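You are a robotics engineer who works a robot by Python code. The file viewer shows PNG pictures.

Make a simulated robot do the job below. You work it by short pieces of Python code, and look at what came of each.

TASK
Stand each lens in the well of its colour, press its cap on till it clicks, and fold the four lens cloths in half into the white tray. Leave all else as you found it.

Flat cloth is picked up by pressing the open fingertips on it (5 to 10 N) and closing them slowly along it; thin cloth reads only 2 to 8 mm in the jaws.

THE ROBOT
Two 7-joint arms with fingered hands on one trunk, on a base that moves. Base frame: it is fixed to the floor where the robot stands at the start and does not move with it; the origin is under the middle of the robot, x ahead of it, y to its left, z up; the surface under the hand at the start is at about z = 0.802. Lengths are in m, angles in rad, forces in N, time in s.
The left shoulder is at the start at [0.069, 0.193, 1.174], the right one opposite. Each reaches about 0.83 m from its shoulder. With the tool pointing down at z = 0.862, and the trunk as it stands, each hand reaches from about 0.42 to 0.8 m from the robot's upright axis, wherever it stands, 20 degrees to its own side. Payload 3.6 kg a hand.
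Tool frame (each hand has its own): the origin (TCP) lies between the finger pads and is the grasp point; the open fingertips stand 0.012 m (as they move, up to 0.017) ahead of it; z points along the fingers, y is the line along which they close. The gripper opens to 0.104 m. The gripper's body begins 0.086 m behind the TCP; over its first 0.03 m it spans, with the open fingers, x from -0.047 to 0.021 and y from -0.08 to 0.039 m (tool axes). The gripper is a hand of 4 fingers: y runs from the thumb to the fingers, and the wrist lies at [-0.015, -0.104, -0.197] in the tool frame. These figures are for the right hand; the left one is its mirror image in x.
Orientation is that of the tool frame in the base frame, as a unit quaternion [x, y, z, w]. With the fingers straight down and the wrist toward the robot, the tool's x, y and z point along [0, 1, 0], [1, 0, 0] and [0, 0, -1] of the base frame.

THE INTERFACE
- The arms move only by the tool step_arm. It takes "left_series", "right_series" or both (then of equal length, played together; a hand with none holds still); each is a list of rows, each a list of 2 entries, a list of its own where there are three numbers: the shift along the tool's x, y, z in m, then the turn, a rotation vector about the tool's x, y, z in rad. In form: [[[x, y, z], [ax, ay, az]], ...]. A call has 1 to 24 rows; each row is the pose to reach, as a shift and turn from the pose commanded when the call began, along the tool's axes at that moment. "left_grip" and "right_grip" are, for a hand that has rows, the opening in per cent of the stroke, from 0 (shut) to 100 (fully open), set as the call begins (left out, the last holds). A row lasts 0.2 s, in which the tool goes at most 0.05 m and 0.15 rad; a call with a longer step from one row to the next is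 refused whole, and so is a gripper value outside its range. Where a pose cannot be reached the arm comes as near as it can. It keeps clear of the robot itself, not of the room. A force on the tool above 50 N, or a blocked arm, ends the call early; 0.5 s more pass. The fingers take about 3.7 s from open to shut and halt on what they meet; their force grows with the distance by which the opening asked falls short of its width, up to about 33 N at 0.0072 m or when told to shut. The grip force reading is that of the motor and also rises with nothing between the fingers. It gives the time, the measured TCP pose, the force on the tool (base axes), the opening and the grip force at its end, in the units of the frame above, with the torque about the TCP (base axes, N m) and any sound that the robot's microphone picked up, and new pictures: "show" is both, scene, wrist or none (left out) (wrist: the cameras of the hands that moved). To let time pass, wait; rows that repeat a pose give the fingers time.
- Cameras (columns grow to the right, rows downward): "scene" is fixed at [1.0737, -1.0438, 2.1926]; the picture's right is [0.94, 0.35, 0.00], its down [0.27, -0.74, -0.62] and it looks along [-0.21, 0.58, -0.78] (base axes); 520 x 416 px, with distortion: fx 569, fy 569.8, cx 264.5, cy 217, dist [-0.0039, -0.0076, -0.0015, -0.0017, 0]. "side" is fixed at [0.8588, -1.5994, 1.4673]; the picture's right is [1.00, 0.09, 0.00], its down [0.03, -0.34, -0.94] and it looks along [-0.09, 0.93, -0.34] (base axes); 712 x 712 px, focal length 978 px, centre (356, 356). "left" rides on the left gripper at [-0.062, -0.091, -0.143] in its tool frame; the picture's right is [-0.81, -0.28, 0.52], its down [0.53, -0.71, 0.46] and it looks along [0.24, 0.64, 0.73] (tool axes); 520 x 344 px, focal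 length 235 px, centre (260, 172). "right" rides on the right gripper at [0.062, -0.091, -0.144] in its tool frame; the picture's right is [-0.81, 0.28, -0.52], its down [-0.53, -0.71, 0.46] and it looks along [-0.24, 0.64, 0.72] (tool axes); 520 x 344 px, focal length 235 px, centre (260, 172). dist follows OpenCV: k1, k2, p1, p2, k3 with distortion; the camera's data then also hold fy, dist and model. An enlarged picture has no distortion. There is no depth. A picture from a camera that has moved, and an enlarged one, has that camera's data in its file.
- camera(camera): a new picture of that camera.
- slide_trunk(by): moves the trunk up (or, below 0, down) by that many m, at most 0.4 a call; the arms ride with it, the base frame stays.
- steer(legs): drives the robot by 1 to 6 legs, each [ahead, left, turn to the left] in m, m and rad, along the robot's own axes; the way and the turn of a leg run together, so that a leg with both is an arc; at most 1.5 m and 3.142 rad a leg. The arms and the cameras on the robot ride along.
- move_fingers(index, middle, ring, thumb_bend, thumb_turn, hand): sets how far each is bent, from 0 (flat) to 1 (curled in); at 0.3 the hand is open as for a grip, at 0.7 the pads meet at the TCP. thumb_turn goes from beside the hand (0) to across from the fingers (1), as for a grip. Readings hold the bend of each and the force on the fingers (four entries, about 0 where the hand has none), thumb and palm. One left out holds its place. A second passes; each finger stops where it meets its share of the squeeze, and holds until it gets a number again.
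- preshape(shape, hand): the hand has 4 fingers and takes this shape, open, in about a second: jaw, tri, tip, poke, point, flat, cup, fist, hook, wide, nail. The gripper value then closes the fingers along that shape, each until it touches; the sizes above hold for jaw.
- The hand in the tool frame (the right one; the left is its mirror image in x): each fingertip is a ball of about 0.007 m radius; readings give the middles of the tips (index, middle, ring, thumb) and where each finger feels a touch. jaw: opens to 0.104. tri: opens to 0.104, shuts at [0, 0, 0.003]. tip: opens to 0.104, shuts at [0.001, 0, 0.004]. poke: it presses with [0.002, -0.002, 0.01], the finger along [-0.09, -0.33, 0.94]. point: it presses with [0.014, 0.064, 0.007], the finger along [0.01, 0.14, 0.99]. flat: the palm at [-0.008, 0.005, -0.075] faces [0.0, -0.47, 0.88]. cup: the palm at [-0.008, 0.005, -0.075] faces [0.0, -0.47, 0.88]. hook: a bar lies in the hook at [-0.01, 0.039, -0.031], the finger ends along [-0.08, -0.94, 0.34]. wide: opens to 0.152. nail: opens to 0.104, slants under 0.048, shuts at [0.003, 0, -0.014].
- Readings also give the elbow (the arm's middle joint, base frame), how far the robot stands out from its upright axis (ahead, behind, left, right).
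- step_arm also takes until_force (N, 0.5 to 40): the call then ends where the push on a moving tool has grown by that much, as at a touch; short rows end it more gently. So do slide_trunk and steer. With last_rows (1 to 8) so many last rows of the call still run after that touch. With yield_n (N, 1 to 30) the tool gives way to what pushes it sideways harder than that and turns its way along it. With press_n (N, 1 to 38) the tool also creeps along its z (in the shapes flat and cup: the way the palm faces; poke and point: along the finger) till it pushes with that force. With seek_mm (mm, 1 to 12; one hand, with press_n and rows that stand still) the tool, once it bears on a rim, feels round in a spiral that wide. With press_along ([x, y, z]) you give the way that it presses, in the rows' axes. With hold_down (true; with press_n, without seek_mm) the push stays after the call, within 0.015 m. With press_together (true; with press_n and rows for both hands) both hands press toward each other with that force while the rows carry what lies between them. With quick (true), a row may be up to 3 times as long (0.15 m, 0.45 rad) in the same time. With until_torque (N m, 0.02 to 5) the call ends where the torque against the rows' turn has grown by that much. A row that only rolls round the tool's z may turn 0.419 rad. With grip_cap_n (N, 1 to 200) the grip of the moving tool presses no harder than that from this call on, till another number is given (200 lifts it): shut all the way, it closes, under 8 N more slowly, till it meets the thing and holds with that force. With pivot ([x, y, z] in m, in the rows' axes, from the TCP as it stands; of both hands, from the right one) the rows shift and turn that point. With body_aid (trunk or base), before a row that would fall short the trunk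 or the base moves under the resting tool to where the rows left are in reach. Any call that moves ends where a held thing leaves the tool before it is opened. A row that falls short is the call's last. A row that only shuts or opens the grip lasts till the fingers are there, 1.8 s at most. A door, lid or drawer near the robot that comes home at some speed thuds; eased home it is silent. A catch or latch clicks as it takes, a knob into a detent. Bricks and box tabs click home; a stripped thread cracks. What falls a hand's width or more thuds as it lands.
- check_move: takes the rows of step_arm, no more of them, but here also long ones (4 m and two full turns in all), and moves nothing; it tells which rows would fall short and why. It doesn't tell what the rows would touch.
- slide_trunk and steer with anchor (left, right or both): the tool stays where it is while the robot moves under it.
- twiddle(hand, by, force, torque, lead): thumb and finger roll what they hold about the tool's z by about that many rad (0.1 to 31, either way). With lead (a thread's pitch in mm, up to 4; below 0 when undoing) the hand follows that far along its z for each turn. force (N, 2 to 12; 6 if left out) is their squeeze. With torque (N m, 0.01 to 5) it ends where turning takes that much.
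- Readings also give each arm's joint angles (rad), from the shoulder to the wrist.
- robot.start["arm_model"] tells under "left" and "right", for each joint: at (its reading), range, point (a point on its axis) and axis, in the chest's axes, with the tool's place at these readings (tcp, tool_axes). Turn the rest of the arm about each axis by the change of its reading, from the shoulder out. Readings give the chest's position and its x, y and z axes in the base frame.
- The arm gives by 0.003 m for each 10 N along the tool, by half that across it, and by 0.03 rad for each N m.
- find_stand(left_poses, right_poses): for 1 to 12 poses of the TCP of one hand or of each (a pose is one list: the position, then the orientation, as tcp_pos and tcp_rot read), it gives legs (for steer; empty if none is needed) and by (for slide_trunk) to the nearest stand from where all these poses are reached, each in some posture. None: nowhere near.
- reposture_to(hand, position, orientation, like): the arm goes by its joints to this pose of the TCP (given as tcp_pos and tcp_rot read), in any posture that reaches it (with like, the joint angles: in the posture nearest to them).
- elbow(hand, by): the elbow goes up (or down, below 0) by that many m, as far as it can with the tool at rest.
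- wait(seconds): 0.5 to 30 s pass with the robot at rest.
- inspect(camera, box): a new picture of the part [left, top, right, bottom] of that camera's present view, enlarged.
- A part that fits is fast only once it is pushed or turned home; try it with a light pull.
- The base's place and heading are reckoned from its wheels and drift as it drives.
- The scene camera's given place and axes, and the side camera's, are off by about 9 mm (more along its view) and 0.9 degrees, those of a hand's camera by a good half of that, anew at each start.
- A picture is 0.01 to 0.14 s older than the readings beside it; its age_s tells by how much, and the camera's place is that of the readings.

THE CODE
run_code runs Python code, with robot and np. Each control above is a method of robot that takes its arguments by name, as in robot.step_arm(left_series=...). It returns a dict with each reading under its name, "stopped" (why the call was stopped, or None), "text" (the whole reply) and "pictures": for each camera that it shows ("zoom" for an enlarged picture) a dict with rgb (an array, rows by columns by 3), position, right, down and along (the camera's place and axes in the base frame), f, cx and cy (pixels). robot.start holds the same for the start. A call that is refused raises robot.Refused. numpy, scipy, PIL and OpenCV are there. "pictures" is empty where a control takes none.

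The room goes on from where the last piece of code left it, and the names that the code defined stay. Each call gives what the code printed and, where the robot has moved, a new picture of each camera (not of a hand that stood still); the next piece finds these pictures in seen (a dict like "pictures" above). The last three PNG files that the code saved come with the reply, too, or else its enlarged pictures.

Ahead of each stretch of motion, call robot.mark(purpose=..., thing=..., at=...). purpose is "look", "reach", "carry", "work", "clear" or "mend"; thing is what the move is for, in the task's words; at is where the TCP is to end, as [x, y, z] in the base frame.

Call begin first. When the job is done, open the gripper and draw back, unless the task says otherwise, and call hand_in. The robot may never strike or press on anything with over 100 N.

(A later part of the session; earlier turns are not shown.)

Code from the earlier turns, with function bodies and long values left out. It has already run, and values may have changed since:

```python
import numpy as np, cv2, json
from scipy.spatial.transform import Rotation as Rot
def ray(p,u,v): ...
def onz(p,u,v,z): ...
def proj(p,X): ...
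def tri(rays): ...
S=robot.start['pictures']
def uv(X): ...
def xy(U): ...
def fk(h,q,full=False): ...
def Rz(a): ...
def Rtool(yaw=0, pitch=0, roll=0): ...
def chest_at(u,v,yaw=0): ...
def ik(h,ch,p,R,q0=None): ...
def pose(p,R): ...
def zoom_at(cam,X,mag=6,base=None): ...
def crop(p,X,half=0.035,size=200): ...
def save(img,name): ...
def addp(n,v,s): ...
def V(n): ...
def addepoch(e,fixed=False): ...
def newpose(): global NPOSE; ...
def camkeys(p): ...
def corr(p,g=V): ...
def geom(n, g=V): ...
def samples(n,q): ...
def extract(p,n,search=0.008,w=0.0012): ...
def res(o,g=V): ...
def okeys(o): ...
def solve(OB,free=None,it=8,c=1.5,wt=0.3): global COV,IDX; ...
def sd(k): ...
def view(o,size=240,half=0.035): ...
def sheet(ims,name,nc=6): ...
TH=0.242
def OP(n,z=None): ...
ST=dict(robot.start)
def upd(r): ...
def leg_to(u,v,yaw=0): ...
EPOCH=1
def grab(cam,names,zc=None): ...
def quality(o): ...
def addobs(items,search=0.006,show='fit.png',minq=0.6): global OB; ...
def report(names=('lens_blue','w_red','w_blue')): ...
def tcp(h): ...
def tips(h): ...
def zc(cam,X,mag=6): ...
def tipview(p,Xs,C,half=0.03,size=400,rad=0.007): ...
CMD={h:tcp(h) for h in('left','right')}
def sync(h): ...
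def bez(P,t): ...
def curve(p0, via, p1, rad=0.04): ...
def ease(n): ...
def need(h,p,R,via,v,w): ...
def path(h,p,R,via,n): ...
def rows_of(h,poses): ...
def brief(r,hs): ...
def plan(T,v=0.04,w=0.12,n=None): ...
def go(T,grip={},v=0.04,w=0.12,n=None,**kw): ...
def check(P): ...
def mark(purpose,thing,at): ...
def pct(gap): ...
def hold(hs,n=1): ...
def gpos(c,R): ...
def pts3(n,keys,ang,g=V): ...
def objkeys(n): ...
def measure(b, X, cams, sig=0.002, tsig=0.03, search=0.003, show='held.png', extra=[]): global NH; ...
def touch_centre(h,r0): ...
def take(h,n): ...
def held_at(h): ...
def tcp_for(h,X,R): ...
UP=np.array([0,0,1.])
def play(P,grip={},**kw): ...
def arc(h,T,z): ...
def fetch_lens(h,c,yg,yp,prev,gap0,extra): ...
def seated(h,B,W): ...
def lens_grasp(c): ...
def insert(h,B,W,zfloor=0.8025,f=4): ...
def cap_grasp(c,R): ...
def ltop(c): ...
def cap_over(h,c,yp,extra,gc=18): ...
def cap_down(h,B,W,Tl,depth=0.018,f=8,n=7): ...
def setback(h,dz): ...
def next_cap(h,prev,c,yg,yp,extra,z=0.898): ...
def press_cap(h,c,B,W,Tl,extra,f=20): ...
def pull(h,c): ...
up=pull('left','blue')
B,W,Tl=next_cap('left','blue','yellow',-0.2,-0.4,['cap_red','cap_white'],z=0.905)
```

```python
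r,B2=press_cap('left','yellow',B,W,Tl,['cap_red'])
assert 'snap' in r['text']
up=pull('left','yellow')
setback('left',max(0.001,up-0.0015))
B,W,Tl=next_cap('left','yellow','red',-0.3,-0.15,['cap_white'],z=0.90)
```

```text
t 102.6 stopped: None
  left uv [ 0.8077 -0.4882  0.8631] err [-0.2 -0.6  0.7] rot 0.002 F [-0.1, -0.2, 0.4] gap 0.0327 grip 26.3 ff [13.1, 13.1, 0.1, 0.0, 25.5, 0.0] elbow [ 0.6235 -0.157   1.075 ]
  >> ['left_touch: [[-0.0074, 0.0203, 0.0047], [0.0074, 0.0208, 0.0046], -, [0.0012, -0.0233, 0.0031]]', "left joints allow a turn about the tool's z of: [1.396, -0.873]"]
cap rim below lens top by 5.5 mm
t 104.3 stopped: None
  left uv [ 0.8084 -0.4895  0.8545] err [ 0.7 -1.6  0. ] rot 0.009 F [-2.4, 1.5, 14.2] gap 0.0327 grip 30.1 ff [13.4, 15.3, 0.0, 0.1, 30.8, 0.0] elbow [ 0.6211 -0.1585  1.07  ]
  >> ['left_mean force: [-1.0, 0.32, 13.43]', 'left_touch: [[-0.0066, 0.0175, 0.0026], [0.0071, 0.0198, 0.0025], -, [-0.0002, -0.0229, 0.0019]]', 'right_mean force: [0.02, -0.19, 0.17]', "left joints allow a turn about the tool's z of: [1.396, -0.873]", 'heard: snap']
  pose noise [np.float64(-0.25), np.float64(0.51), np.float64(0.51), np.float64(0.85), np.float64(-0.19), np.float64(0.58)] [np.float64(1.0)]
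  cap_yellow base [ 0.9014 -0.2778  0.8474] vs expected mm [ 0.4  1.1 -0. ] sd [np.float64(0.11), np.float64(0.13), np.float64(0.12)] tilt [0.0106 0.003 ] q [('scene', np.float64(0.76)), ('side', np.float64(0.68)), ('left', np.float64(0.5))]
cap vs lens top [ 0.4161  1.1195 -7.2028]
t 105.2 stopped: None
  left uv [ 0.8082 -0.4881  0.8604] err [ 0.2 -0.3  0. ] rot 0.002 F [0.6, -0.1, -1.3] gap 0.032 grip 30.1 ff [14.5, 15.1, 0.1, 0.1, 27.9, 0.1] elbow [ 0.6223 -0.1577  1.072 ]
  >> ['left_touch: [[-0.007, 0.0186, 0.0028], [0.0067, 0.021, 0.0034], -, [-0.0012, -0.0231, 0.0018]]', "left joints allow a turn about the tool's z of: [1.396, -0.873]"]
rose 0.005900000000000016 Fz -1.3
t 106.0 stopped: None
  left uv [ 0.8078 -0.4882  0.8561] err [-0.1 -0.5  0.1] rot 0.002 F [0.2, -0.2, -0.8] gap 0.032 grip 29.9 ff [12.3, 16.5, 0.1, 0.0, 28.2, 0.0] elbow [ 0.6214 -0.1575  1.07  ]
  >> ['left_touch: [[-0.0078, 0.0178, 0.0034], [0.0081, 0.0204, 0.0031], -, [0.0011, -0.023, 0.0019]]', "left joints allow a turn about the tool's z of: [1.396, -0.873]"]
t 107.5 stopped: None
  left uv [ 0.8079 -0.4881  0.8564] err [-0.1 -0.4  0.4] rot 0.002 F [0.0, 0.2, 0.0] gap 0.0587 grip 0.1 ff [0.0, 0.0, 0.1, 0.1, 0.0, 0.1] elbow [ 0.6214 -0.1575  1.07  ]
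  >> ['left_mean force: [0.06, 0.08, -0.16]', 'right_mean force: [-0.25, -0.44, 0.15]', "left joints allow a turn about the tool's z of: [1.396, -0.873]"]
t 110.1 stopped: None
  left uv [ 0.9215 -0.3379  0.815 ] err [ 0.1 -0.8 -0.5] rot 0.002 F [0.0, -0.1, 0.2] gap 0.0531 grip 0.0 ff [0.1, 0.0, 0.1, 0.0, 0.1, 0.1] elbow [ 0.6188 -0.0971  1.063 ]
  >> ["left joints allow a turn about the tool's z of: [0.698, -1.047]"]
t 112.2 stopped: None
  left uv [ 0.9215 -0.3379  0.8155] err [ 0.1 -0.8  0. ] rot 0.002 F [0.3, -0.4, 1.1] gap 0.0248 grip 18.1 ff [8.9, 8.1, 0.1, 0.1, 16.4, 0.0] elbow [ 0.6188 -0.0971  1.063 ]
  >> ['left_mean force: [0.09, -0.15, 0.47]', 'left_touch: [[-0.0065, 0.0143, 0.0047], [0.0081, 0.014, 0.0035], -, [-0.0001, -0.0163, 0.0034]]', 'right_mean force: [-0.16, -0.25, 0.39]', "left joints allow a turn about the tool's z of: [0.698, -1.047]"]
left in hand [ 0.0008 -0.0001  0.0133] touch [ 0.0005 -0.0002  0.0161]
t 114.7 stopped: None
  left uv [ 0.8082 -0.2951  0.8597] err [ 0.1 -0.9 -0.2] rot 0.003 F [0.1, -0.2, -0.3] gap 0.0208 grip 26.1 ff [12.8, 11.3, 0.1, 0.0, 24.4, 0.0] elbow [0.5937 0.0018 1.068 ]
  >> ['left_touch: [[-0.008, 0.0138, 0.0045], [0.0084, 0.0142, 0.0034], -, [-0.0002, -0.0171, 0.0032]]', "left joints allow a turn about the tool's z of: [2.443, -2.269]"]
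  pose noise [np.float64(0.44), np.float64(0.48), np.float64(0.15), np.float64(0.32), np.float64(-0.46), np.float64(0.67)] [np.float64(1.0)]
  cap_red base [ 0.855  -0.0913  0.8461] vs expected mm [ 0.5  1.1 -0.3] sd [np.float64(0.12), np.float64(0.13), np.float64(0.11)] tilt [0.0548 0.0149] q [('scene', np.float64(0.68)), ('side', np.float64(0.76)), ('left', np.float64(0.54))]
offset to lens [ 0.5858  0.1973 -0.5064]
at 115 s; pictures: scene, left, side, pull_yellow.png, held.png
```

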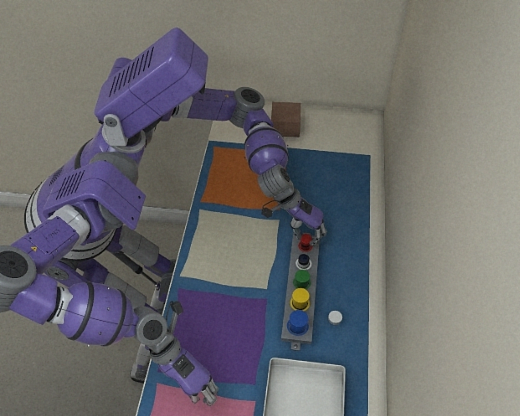

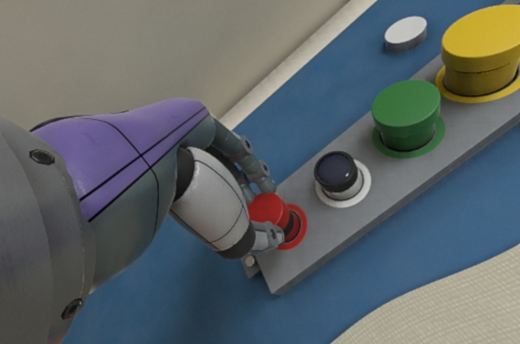

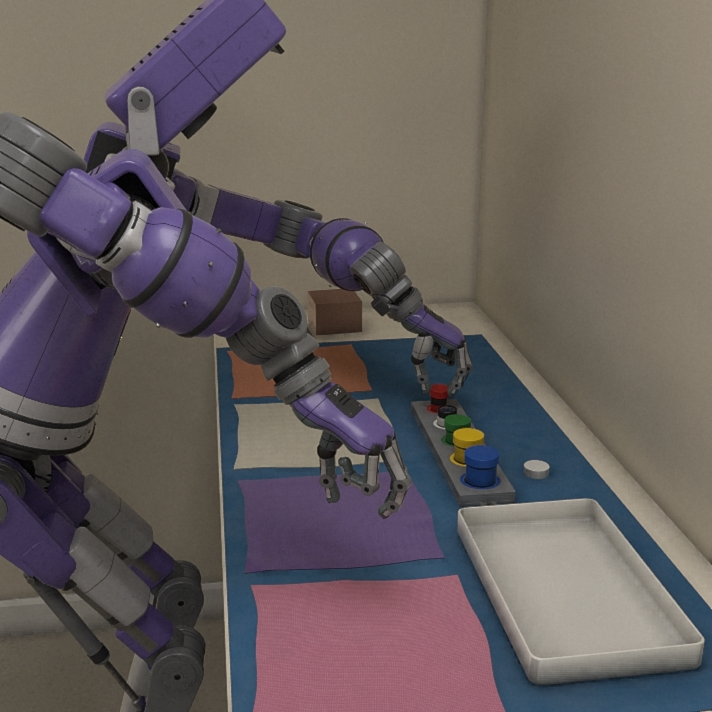

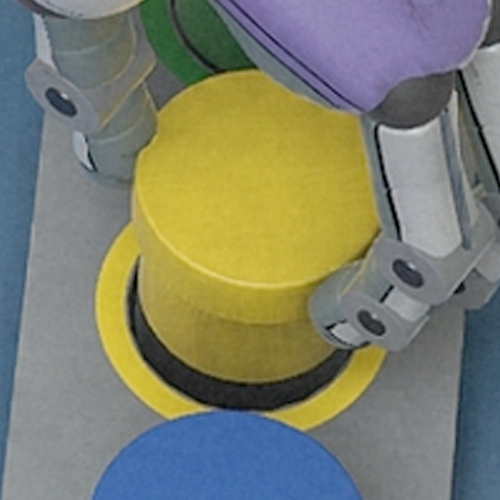

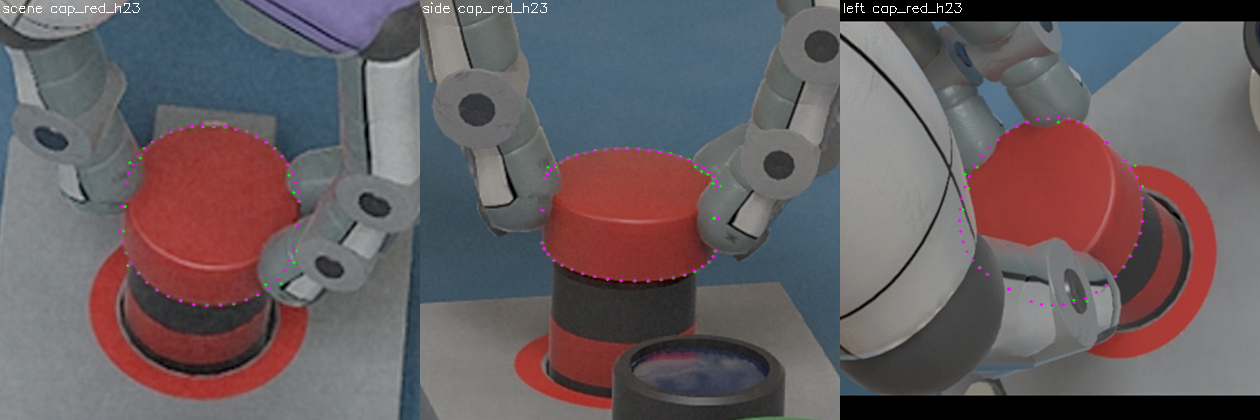

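```python
r,B2=press_cap('left','red',B,W,Tl,['cap_white'])
assert 'snap' in r['text']
up=pull('left','red')
setback('left',max(0.001,up-0.001))
Rg=Rtool(-0.55); G=cap_grasp('white',Rg)
check(plan({'left':(G,Rg,arc('left',G,0.90))}))
```

```text
t 115.9 stopped: None
  left uv [ 0.8078 -0.2943  0.8502] err [ 0.3 -0.6  0.7] rot 0.002 F [-0.3, 0.5, 2.5] gap 0.0208 grip 26.2 ff [12.8, 11.4, 0.0, 0.0, 25.2, 0.1] elbow [0.5862 0.0088 1.06  ]
  >> ['left_touch: [[-0.0085, 0.0142, 0.0051], [0.008, 0.0134, 0.0044], -, [0.0001, -0.0171, 0.0029]]', "left joints allow a turn about the tool's z of: [2.443, -2.443]"]
cap rim below lens top by 6.0 mm
t 117.3 stopped: None
  left uv [ 0.8082 -0.2955  0.8473] err [ 0.9 -1.6  0.1] rot 0.008 F [-2.1, 2.0, 18.3] gap 0.0221 grip 30.3 ff [16.9, 17.0, 0.1, 0.0, 34.2, 0.0] elbow [0.5859 0.0078 1.057 ]
  >> ['left_mean force: [-1.46, 1.47, 14.2]', 'left_touch: [[-0.0058, 0.0137, 0.0036], [0.0069, 0.0143, 0.0033], -, [0.0003, -0.0178, 0.0032]]', 'right_mean force: [-0.12, -0.31, 0.22]', "left joints allow a turn about the tool's z of: [2.269, -2.269]", 'heard: snap']
  pose noise [np.float64(0.48), np.float64(0.66), np.float64(0.06), np.float64(0.48), np.float64(-0.36), np.float64(0.87)] [np.float64(1.0)]
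  cap_red base [ 0.8547 -0.0916  0.8355] vs expected mm [ 0.3 -0.1  0.1] sd [np.float64(0.12), np.float64(0.14), np.float64(0.11)] tilt [ 0.0268 -0.0014] q [('scene', np.float64(0.7)), ('side', np.float64(0.76)), ('left', np.float64(0.44))]
cap vs lens top [ 0.3064 -0.0803 -7.1105]
t 118.2 stopped: None
  left uv [ 0.8069 -0.295   0.8504] err [-0.5 -1.4  0. ] rot 0.002 F [0.0, -0.1, -0.2] gap 0.0218 grip 29.7 ff [16.4, 15.5, 0.0, 0.0, 29.1, 0.0] elbow [0.5862 0.0088 1.059 ]
  >> ['left_touch: [[-0.006, 0.0141, 0.0034], [0.0068, 0.0141, 0.0031], -, [0.0002, -0.0171, 0.0025]]', "left joints allow a turn about the tool's z of: [2.443, -2.443]"]
rose 0.0030999999999999917 Fz -0.2
t 118.8 stopped: None
  left uv [ 0.8077 -0.2948  0.8492] err [ 0.2 -1.   0.9] rot 0.002 F [-0.3, 0.3, -0.2] gap 0.0218 grip 29.9 ff [16.2, 15.5, 0.1, 0.1, 29.1, 0.0] elbow [0.5862 0.0088 1.058 ]
  >> ['left_touch: [[-0.0056, 0.0137, 0.0039], [0.0069, 0.0142, 0.0029], -, [0.0001, -0.0179, 0.0028]]', "left joints allow a turn about the tool's z of: [2.443, -2.443]"]
left hand would fall short: row 10, 11, 12 (row 10: joint 2 at its end (1 is at the shoulder); short by 0.01 m and 0.017 rad; the last pose is in reach with the trunk moved by -0.05 m; with body_aid the robot looks for a place from which the rows are in reach)
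left fingertips at the last pose, as now bent (base frame): [[1.017, -0.295, 0.811], [1.023, -0.278, 0.812], [1.007, -0.256, 0.88], [0.982, -0.275, 0.813]]
at 119 s; pictures: scene, left, side, held.png, pull_red.png
```

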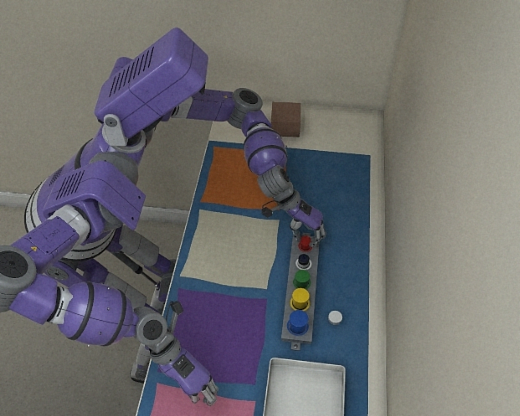

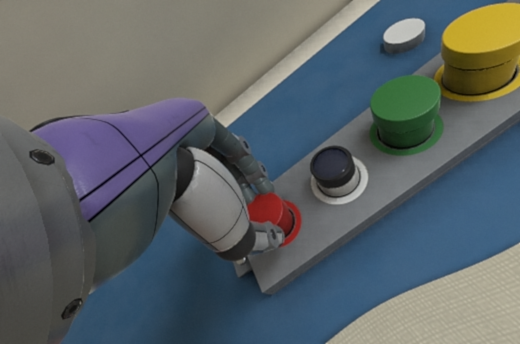

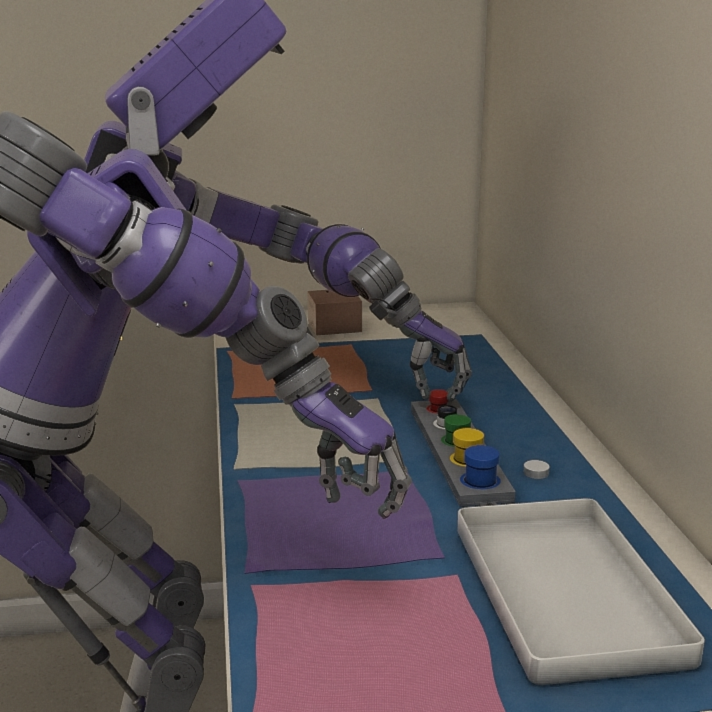

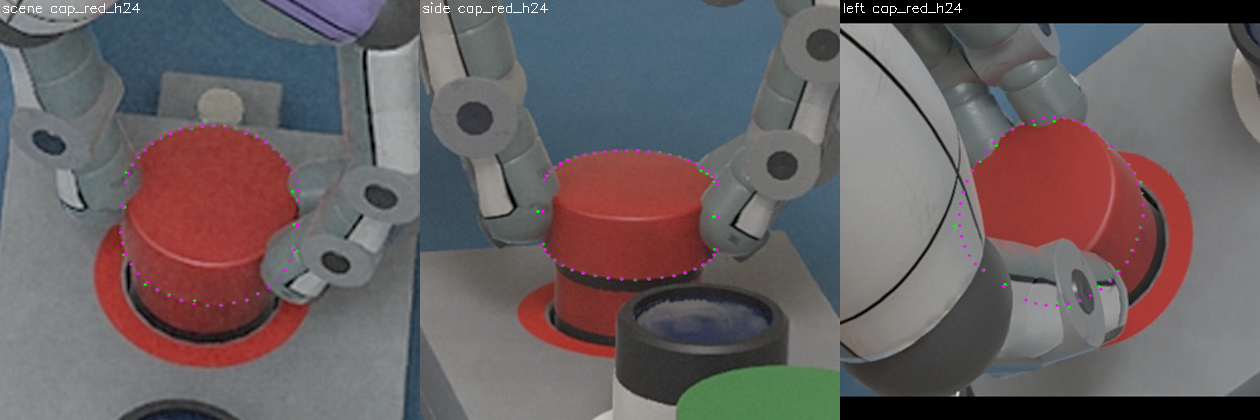

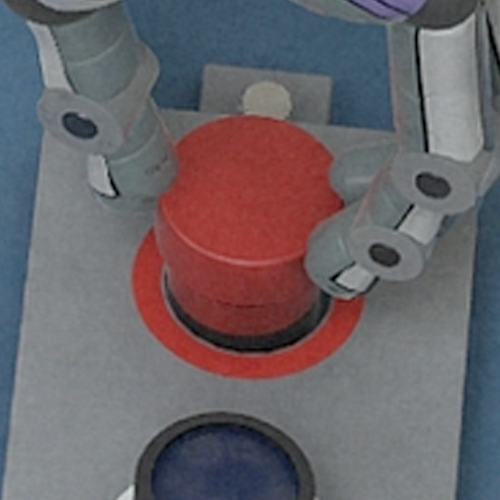

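```python
def rect(p,u0,u1,v0,v1,z=0.803,res=0.001):
    q=corr(p); us=np.arange(u1,u0,-res); vs=np.arange(v1,v0,-res); Vv,Uu=np.meshgrid(vs,us)
    c,s=np.cos(TH),np.sin(TH); X=np.stack([c*Uu-s*Vv,s*Uu+c*Vv,np.full(Uu.shape,z)],-1).reshape(-1,3)
    m=proj(q,X).reshape(Uu.shape+(2,)).astype(np.float32); m[((X-q['position'])@q['along']).reshape(Uu.shape)<0.01]=-10
    return cv2.remap(p['rgb'],m[...,0],m[...,1],cv2.INTER_CUBIC)
def grid(im,u1,v1,res=0.001,step=0.05,lab=True):
    im=im.copy(); H,W=im.shape[:2]; ov=im.copy()
    for k in np.arange(np.floor(u1/step)*step,u1-H*res,-step):
        y=int(round((u1-k)/res)); cv2.line(ov,(0,y),(W,y),(255,255,255),1)
    for k in np.arange(np.floor(v1/step)*step,v1-W*res,-step):
        x=int(round((v1-k)/res)); cv2.line(ov,(x,0),(x,H),(255,255,255),1)
    im=cv2.addWeighted(im,0.8,ov,0.2,0)
    for k in np.arange(np.floor(u1/step)*step,u1-H*res,-step): cv2.putText(im,'%.2f'%k,(1,int((u1-k)/res)+4),0,0.4,(255,255,0),1)
    for k in np.arange(np.floor(v1/step)*step,v1-W*res,-step): cv2.putText(im,'%.2f'%k,(int((v1-k)/res)-18,10),0,0.38,(255,255,0),1)
    return im
def full(cam):
    p=robot.camera(camera=cam)['pictures'][cam]; p.update(cam=cam,ep=EPOCH); return p
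S0={k:dict(v,cam=k,ep=0) for k,v in S.items()}
pr=full('right'); PINK=pr
a=rect(S0['scene'],0.42,1.0,-1.1,0.2); b=rect(S0['side'],0.42,1.0,-1.1,0.2); c=rect(pr,0.42,1.0,-1.1,0.2)
save(np.vstack([grid(a,1.0,0.2),grid(b,1.0,0.2)]),'top1.png'); save(np.vstack([grid(c,1.0,0.2),grid(np.hstack([rect(pr,0.72,1.0,-1.0,-0.6,0.837),rect(S0['side'],0.72,1.0,-1.0,-0.6,0.837),rect(S0['scene'],0.72,1.0,-1.0,-0.6,0.837),np.zeros((281,100,3),np.uint8)[:rect(pr,0.72,1.0,-1.0,-0.6).shape[0]]]),1.0,-0.6)]),'top2.png')
```

```text
at 119 s; pictures: top1.png, top2.png
```

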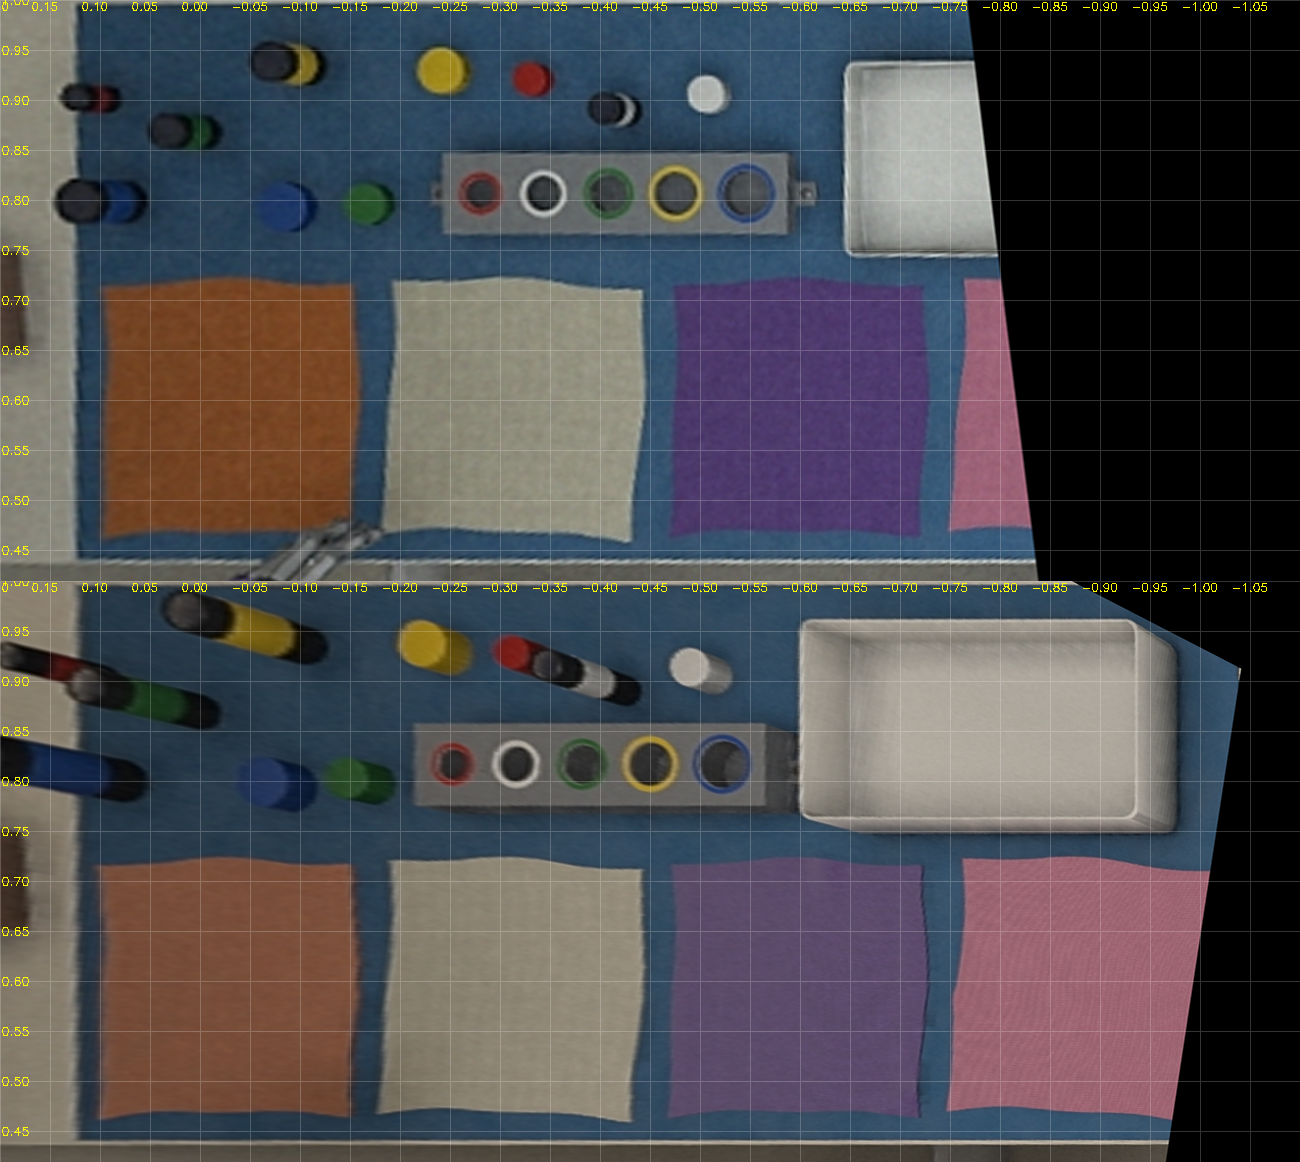

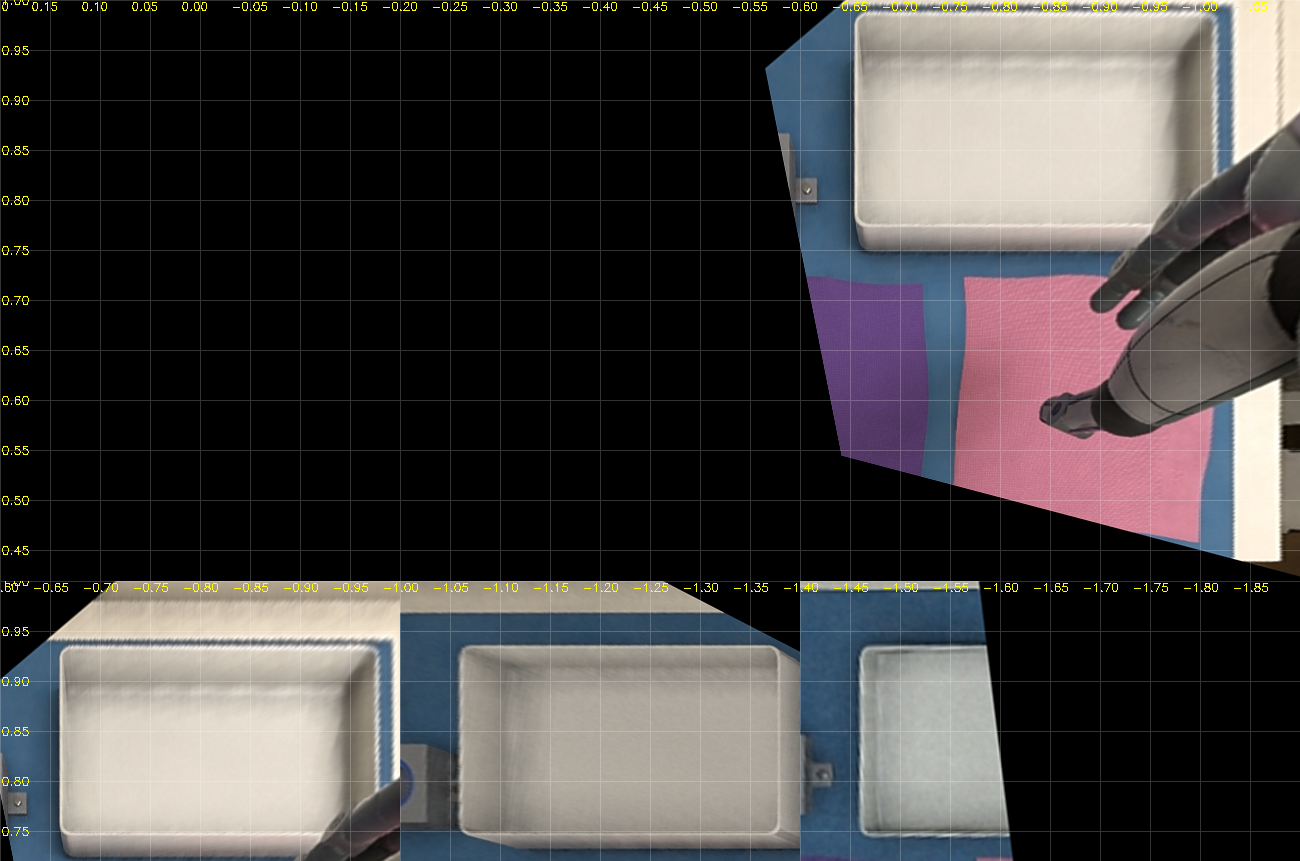

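```python
q=corr(S0['side'])
print('baseboard',[uv(onz(q,u,v,0.0)) for u,v in((70,634),(215,622))])
q=corr(S0['scene']); print([uv(onz(q,u,v,0.0)) for u,v in((5,206),(180,225))])
mark('clear','red cap',CMD['left'][0]+UP*0.05); play(hold(['left']),{'left':pct(0.047)})
Rg=Rtool(0.15); G=cap_grasp('white',Rg)+UP*0.001; pl=CMD['left'][0]
P=plan({'right':(G,Rg,[np.r_[G[:2],0.92]]),'left':(xy([0.74,-0.06,0.92]),Rtool(0,0.018),[np.r_[pl[:2],0.92]])})
check(P)
```

```text
baseboard [array([0.0461, 0.338 , 0.    ]), array([0.4002, 0.3336, 0.    ])]
[array([-0.6817,  0.3505,  0.    ]), array([0.2015, 0.3432, 0.    ])]
t 120.2 stopped: None
  left uv [ 0.8076 -0.2946  0.8492] err [ 0.1 -0.9  0.9] rot 0.002 F [-0.1, 0.5, 0.5] gap 0.0472 grip 0.1 ff [0.0, 0.0, 0.0, 0.1, 0.1, 0.1] elbow [0.5862 0.0088 1.058 ]
  >> ['left_mean force: [-0.07, 0.43, 0.34]', 'right_mean force: [0.03, -0.2, 0.15]', "left joints allow a turn about the tool's z of: [2.443, -2.443]"]
every row is in reach
left fingertips at the last pose, as now bent (base frame): [[0.765, 0.118, 0.917], [0.762, 0.133, 0.917], [0.72, 0.141, 0.977], [0.702, 0.111, 0.917]]
right fingertips at the last pose, as now bent (base frame): [[1.028, -0.26, 0.813], [1.035, -0.276, 0.812], [1.005, -0.306, 0.871], [0.972, -0.293, 0.813]]
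at 120 s; pictures: scene, left, side
```

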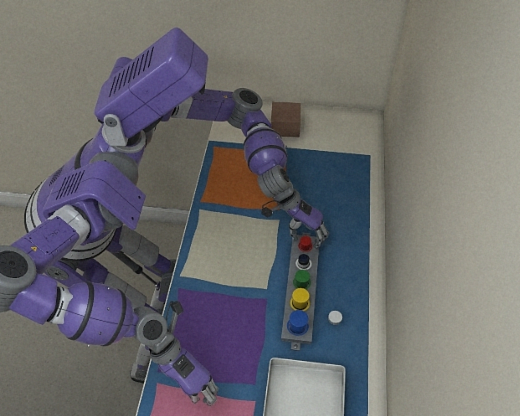

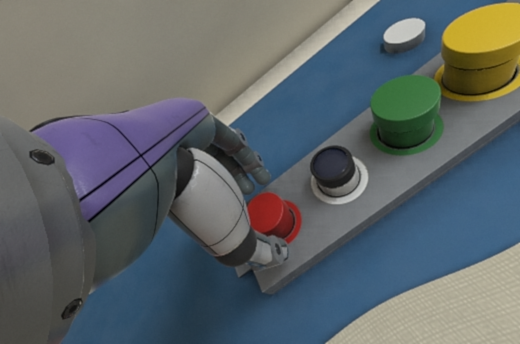

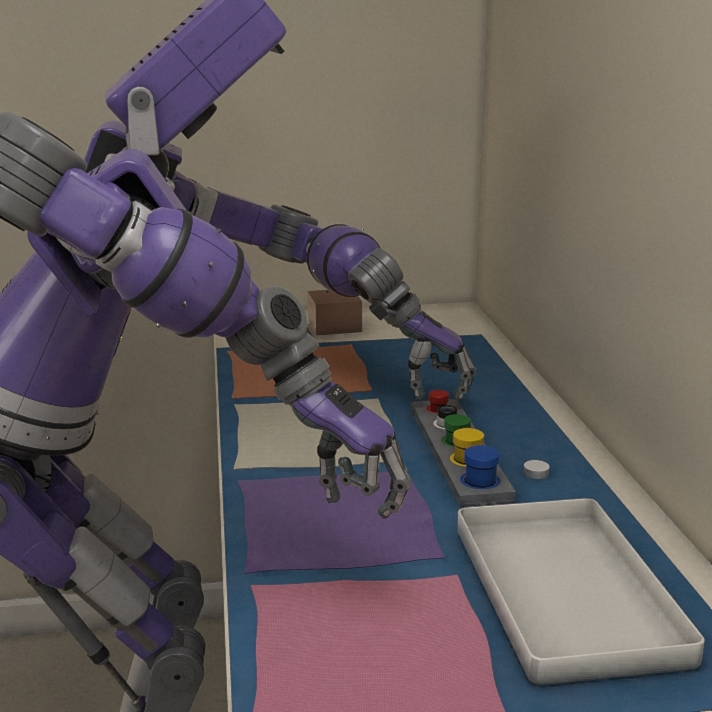

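```python
mark('reach','white cap',G)
r=play(P,{'right':pct(0.057),'left':pct(0.044)})
e=tcp('right')[0]-G; print(e, tips('right'))
assert np.linalg.norm(e[:2])<0.004
```

```text
t 123.8 stopped: None
  right uv [ 0.9058 -0.512   0.8162] err [-1.   0.2  0.3] rot 0.007 F [0.0, -0.5, -0.1] gap 0.0561 grip 0.1 ff [0.0, 0.0, 0.0, 0.0, 0.0, 0.1] elbow [ 0.5463 -0.6746  1.011 ]
  left uv [ 0.7401 -0.0611  0.9208] err [ 0.4 -1.1  0.8] rot 0.008 F [0.0, 0.2, 0.2] gap 0.0429 grip 0.1 ff [0.0, 0.0, 0.1, 0.0, 0.0, 0.0] elbow [0.4344 0.1657 1.131 ]
  >> ["left joints allow a turn about the tool's z of: [3.665, -1.92]", "right joints allow a turn about the tool's z of: [1.745, -0.175]"]
[-0.001   0.0002  0.0003] [[ 1.0326 -0.2583  0.8123]
 [ 1.0384 -0.2749  0.8119]
 [ 1.0049 -0.3062  0.8696]
 [ 0.9686 -0.2941  0.8135]]
at 124 s; pictures: scene, right, left, side
```

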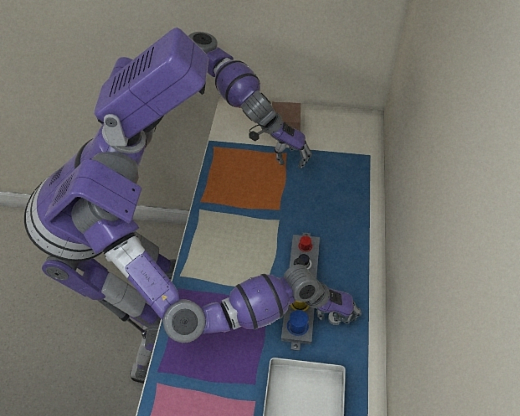

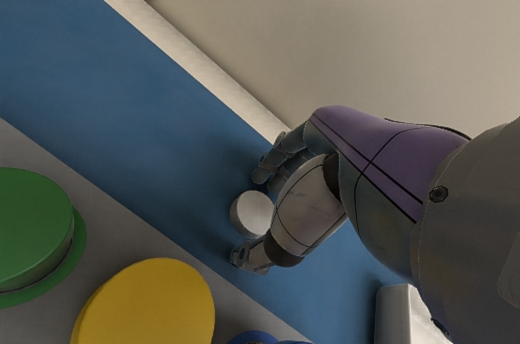

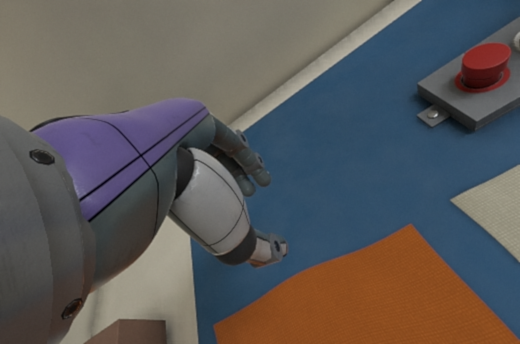

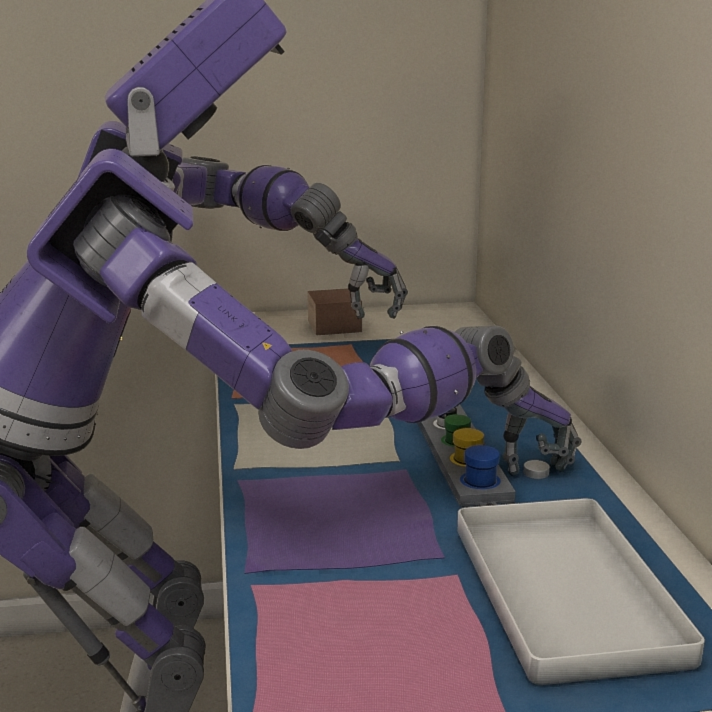

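```python
p,R=CMD['right']; play({'right':[(p-UP*0.0015,R)]},{'right':0},grip_cap_n=26)
B,W,Tl=cap_over('right','white',0.25,[],gc=26)
```

```text
t 124.5 stopped: None
  right uv [ 0.906  -0.5119  0.8153] err [-0.8  0.3  0.9] rot 0.006 F [-0.1, -0.5, 0.2] gap 0.0436 grip 0.0 ff [0.0, 0.0, 0.0, 0.0, 0.0, 0.0] elbow [ 0.5463 -0.6746  1.01  ]
  >> ["right joints allow a turn about the tool's z of: [1.745, -0.175]"]
t 125.2 stopped: None
  right uv [ 0.9059 -0.5118  0.8154] err [-0.9  0.4  1. ] rot 0.007 F [-0.1, -0.6, 0.3] gap 0.0314 grip 25.7 ff [4.9, 4.3, 0.0, 0.0, 8.8, 0.0] elbow [ 0.5463 -0.6746  1.01  ]
  >> ['left_mean force: [-0.22, 0.13, 0.18]', 'right_mean force: [-0.11, -0.51, 0.35]', 'right_touch: [[0.0064, 0.0172, 0.0048], [-0.0068, 0.016, 0.003], -, [0.0008, -0.019, 0.0034]]', "right joints allow a turn about the tool's z of: [1.745, -0.175]"]
right in hand [-0.0008  0.0006  0.0132] touch [ 0.0014 -0.0006  0.0185]
t 128.0 stopped: None
  right uv [ 0.8065 -0.3546  0.8656] err [-0.4  0.2  1.4] rot 0.010 F [-0.3, -0.2, 0.1] gap 0.0261 grip 25.7 ff [12.1, 12.9, 0.0, 0.1, 23.7, 0.1] elbow [ 0.5602 -0.6347  0.994 ]
  >> ['right_touch: [[0.008, 0.0166, 0.0043], [-0.0073, 0.0174, 0.0039], -, [0.0016, -0.018, 0.0022]]', "right joints allow a turn about the tool's z of: [2.793, -0.524]"]
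  cap_white base [ 0.8677 -0.1507  0.8531] vs expected mm [-0.7  1.2  0.7] sd [np.float64(0.11), np.float64(0.12), np.float64(0.1)] tilt [-0.0099  0.0047] q [('scene', np.float64(0.68)), ('side', np.float64(0.76)), ('right', np.float64(0.56))]
offset to lens [-1.0648  1.5515  2.1593]
at 128 s; pictures: scene, right, side, held.png
```

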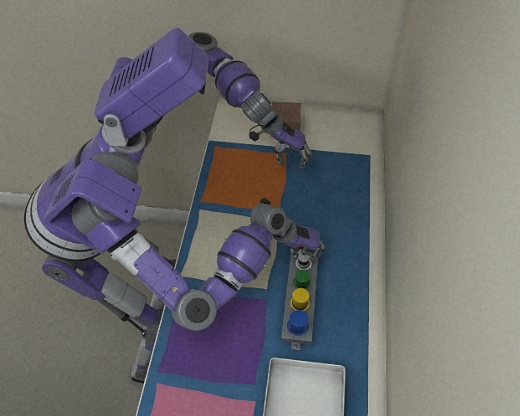

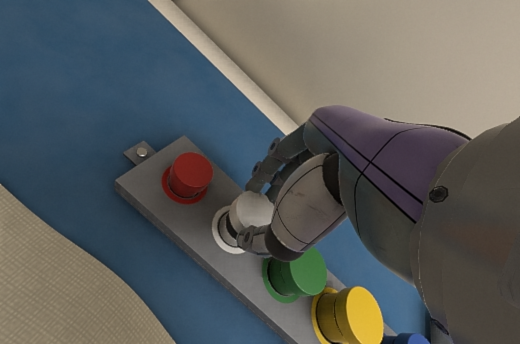

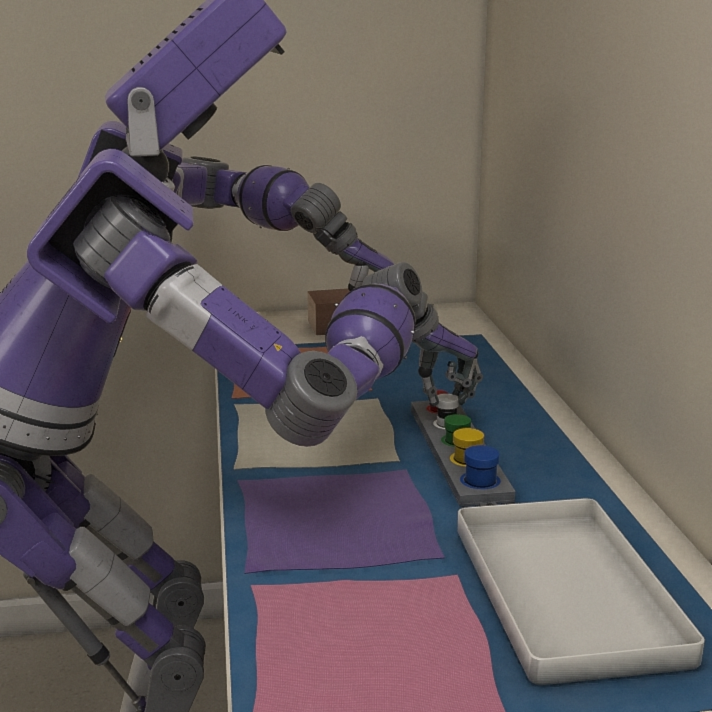

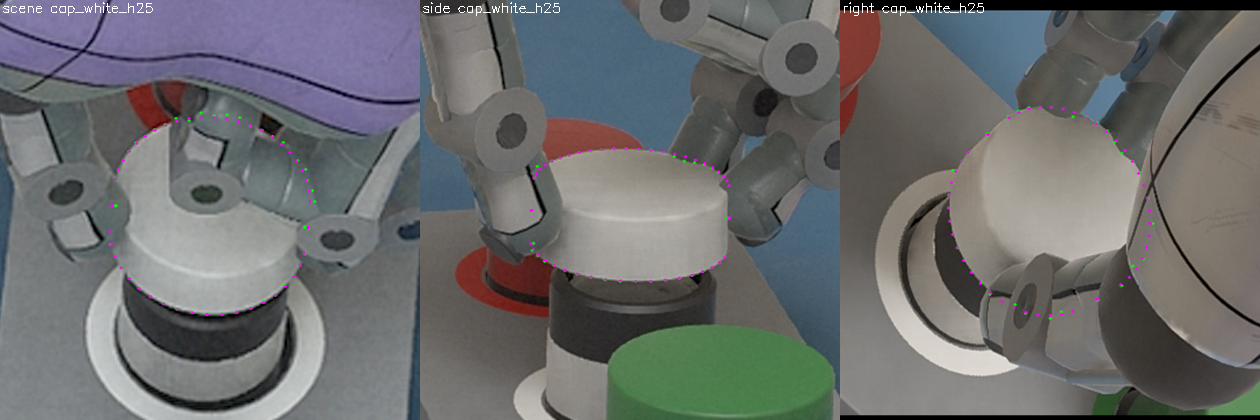

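```python
h='right'; c='white'
mark('work','white cap',CMD[h][0]-UP*0.015)
cap_down(h,B,W,Tl*0.5,depth=0.0125,f=8,n=5)
r=play(hold([h],6),press_n=20,grip_cap_n=30)
B2,Tl2=measure('cap_'+c,ltop(c)-UP*0.0072,['scene','side',h]); print('cap vs lens top',(B2-ltop(c))*1000)
assert 'snap' in r['text']
up=pull('right','white')
setback('right',max(0.001,up-0.001))
```

```text
t 129.5 stopped: None
  right uv [ 0.8068 -0.3565  0.853 ] err [-0.8  0.   1.3] rot 0.006 F [0.3, 0.1, 1.2] gap 0.0271 grip 26.2 ff [14.1, 12.3, 0.0, 0.1, 24.9, 0.1] elbow [ 0.5541 -0.6343  0.987 ]
  >> ['right_touch: [[0.0078, 0.0173, 0.0038], [-0.0093, 0.0162, 0.0029], -, [0.0021, -0.0177, 0.0027]]', "right joints allow a turn about the tool's z of: [2.618, -0.524]"]
cap rim below lens top by 6.4 mm
t 130.8 stopped: None
  right uv [ 0.8078 -0.356   0.847 ] err [0.1 0.8 0. ] rot 0.016 F [-1.1, -2.5, 18.1] gap 0.0267 grip 30.1 ff [15.7, 17.1, 0.0, 0.0, 30.4, 0.1] elbow [ 0.552  -0.6348  0.985 ]
  >> ['left_mean force: [0.04, 0.29, 0.23]', 'right_mean force: [-0.95, -1.77, 12.02]', 'right_touch: [[0.0071, 0.0164, 0.0038], [-0.007, 0.016, 0.0026], -, [0.0018, -0.0189, 0.0017]]', "right joints allow a turn about the tool's z of: [2.618, -0.524]", 'heard: snap']
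  cap_white base [ 0.8687 -0.152   0.8395] vs expected mm [-0.   0.2 -0.3] sd [np.float64(0.11), np.float64(0.12), np.float64(0.11)] tilt [ 0.0074 -0.0026] q [('scene', np.float64(0.74)), ('side', np.float64(0.68)), ('right', np.float64(0.6))]
cap vs lens top [-0.0077  0.2439 -7.4598]
t 131.6 stopped: None
  right uv [ 0.8074 -0.3563  0.8502] err [-0.3  0.4  0. ] rot 0.007 F [2.6, 0.6, -1.8] gap 0.0251 grip 29.7 ff [17.0, 17.7, 0.0, 0.1, 27.1, 0.0] elbow [ 0.5539 -0.6353  0.987 ]
  >> ['right_touch: [[0.0072, 0.0172, 0.0027], [-0.0071, 0.017, 0.003], -, [0.0007, -0.0179, 0.0018]]', "right joints allow a turn about the tool's z of: [2.618, -0.524]"]
rose 0.0031999999999999806 Fz -1.8
t 132.3 stopped: None
  right uv [ 0.8076 -0.3562  0.8493] err [-0.1  0.5  1.3] rot 0.007 F [2.4, 0.2, -0.1] gap 0.0251 grip 29.7 ff [16.8, 17.5, 0.1, 0.0, 27.4, 0.0] elbow [ 0.5539 -0.6353  0.987 ]
  >> ['right_touch: [[0.0072, 0.0169, 0.0024], [-0.0076, 0.0166, 0.0029], -, [0.0009, -0.0181, 0.0015]]', "right joints allow a turn about the tool's z of: [2.618, -0.524]"]
at 132 s; pictures: scene, right, side, held.png, pull_white.png
```

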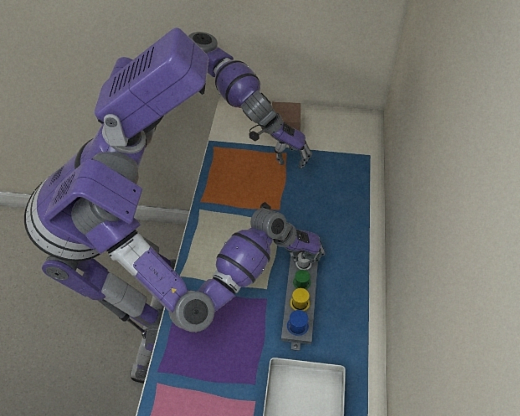

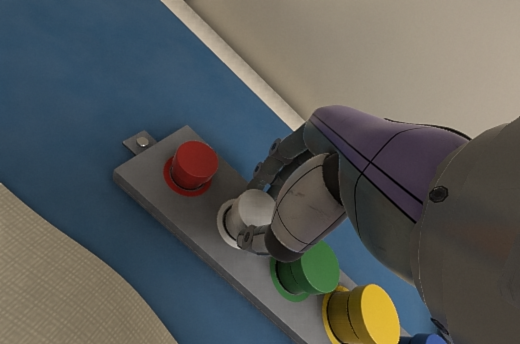

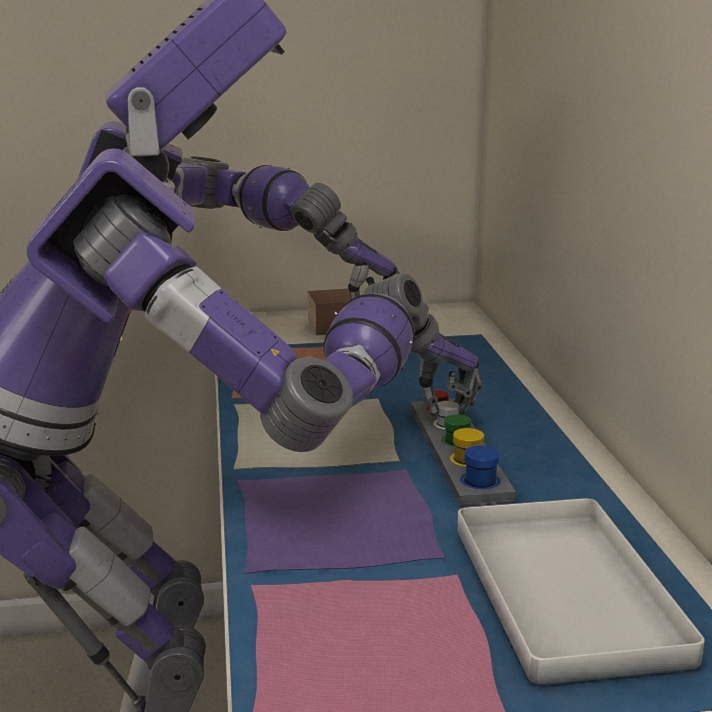

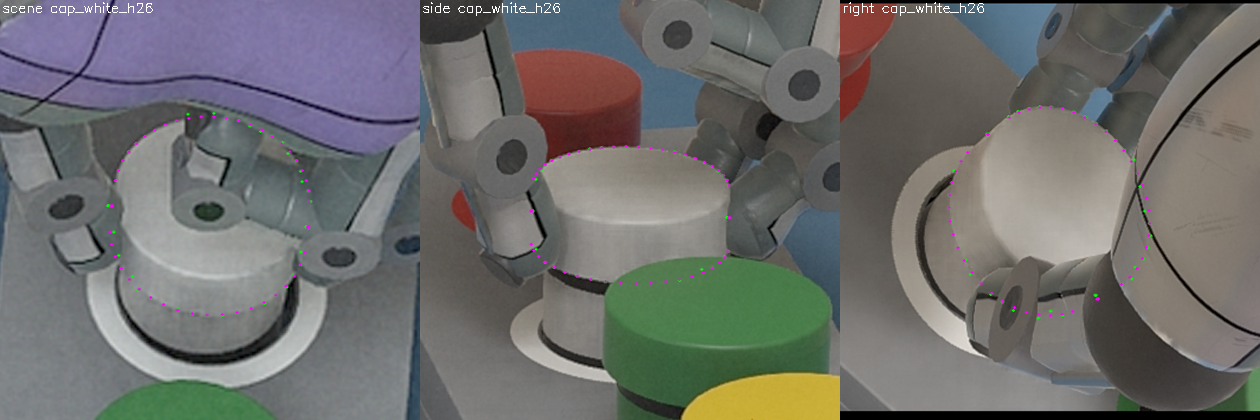

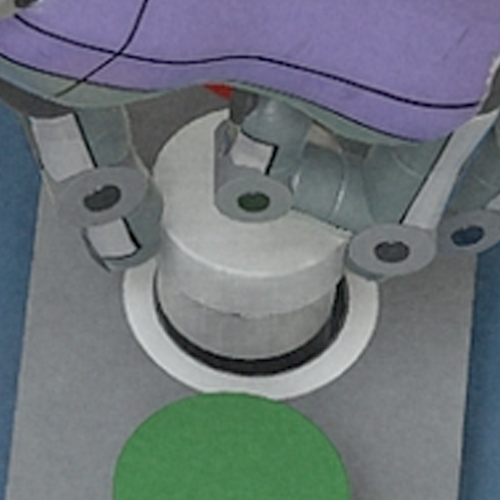

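```python
mark('clear','white cap',CMD['right'][0]+UP*0.05); play(hold(['right']),{'right':pct(0.05)})
print(ST['stands out'])
hd=ST['robot x, y, heading'][2]-TH
def relpos(a,l,z):
    x,y,h=ST['robot x, y, heading']; return np.array([x,y,0])+Rz(h)@np.array([a,l,0])+UP*z
U0=0.15;V0=-0.25;SEP=0.092
pr=CMD['right'][0]
TT={'right':(relpos(0.592-U0,-0.028-SEP-V0,0.89),Rtool(hd,0.018),[np.r_[pr[:2],0.91]]),'left':(relpos(0.592-U0,-0.028+SEP-V0,0.89),Rtool(hd,0.018))}
P=plan(TT); check(P)
P2={h:P[h]+[(P[h][-1][0]-UP*0.04,P[h][-1][1]),(P[h][-1][0]-UP*0.08,P[h][-1][1])] for h in P}; check(P2)
ch=(np.array(ST['chest position']),np.array(ST['chest axes']).T)
for h in P:
    q,e,el=ik(h,ch,P2[h][-1][0],P2[h][-1][1],ST[h+'_joint angles']); print(h,q,e,uv(el))
```

```text
t 133.9 stopped: None
  right uv [ 0.8068 -0.3564  0.8488] err [-0.8  0.1  0.8] rot 0.006 F [0.2, -0.2, -0.4] gap 0.0505 grip 0.0 ff [0.1, 0.0, 0.1, 0.0, 0.0, 0.0] elbow [ 0.5529 -0.635   0.987 ]
  >> ['left_mean force: [0.08, 0.25, 0.37]', 'right_mean force: [0.93, 0.02, -0.11]', "right joints allow a turn about the tool's z of: [2.618, -0.524]"]
[0.61, 0.26, 0.55, 0.39]
every row is in reach
left fingertips at the last pose, as now bent (base frame): [[0.706, 0.167, 0.887], [0.702, 0.183, 0.887], [0.662, 0.19, 0.946], [0.648, 0.16, 0.887]]
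right fingertips at the last pose, as now bent (base frame): [[0.751, 0.007, 0.888], [0.755, -0.01, 0.888], [0.721, -0.036, 0.947], [0.689, -0.018, 0.888]]
every row is in reach
left fingertips at the last pose, as now bent (base frame): [[0.706, 0.167, 0.807], [0.702, 0.183, 0.807], [0.662, 0.19, 0.866], [0.648, 0.16, 0.807]]
right fingertips at the last pose, as now bent (base frame): [[0.751, 0.008, 0.808], [0.756, -0.009, 0.808], [0.721, -0.035, 0.867], [0.689, -0.017, 0.808]]
right [ 1.4233  0.0336 -1.5102  1.7116 -2.8623  1.6902 -1.5997] 1.6811120619984273e-07 [ 0.5874 -0.4885  0.9902]
left [ 1.3693  1.4192 -1.4456  2.1396  0.4968 -0.7905  1.1868] 1.265312418974696e-07 [0.3837 0.179  1.1282]
at 134 s; pictures: scene, right, side
```

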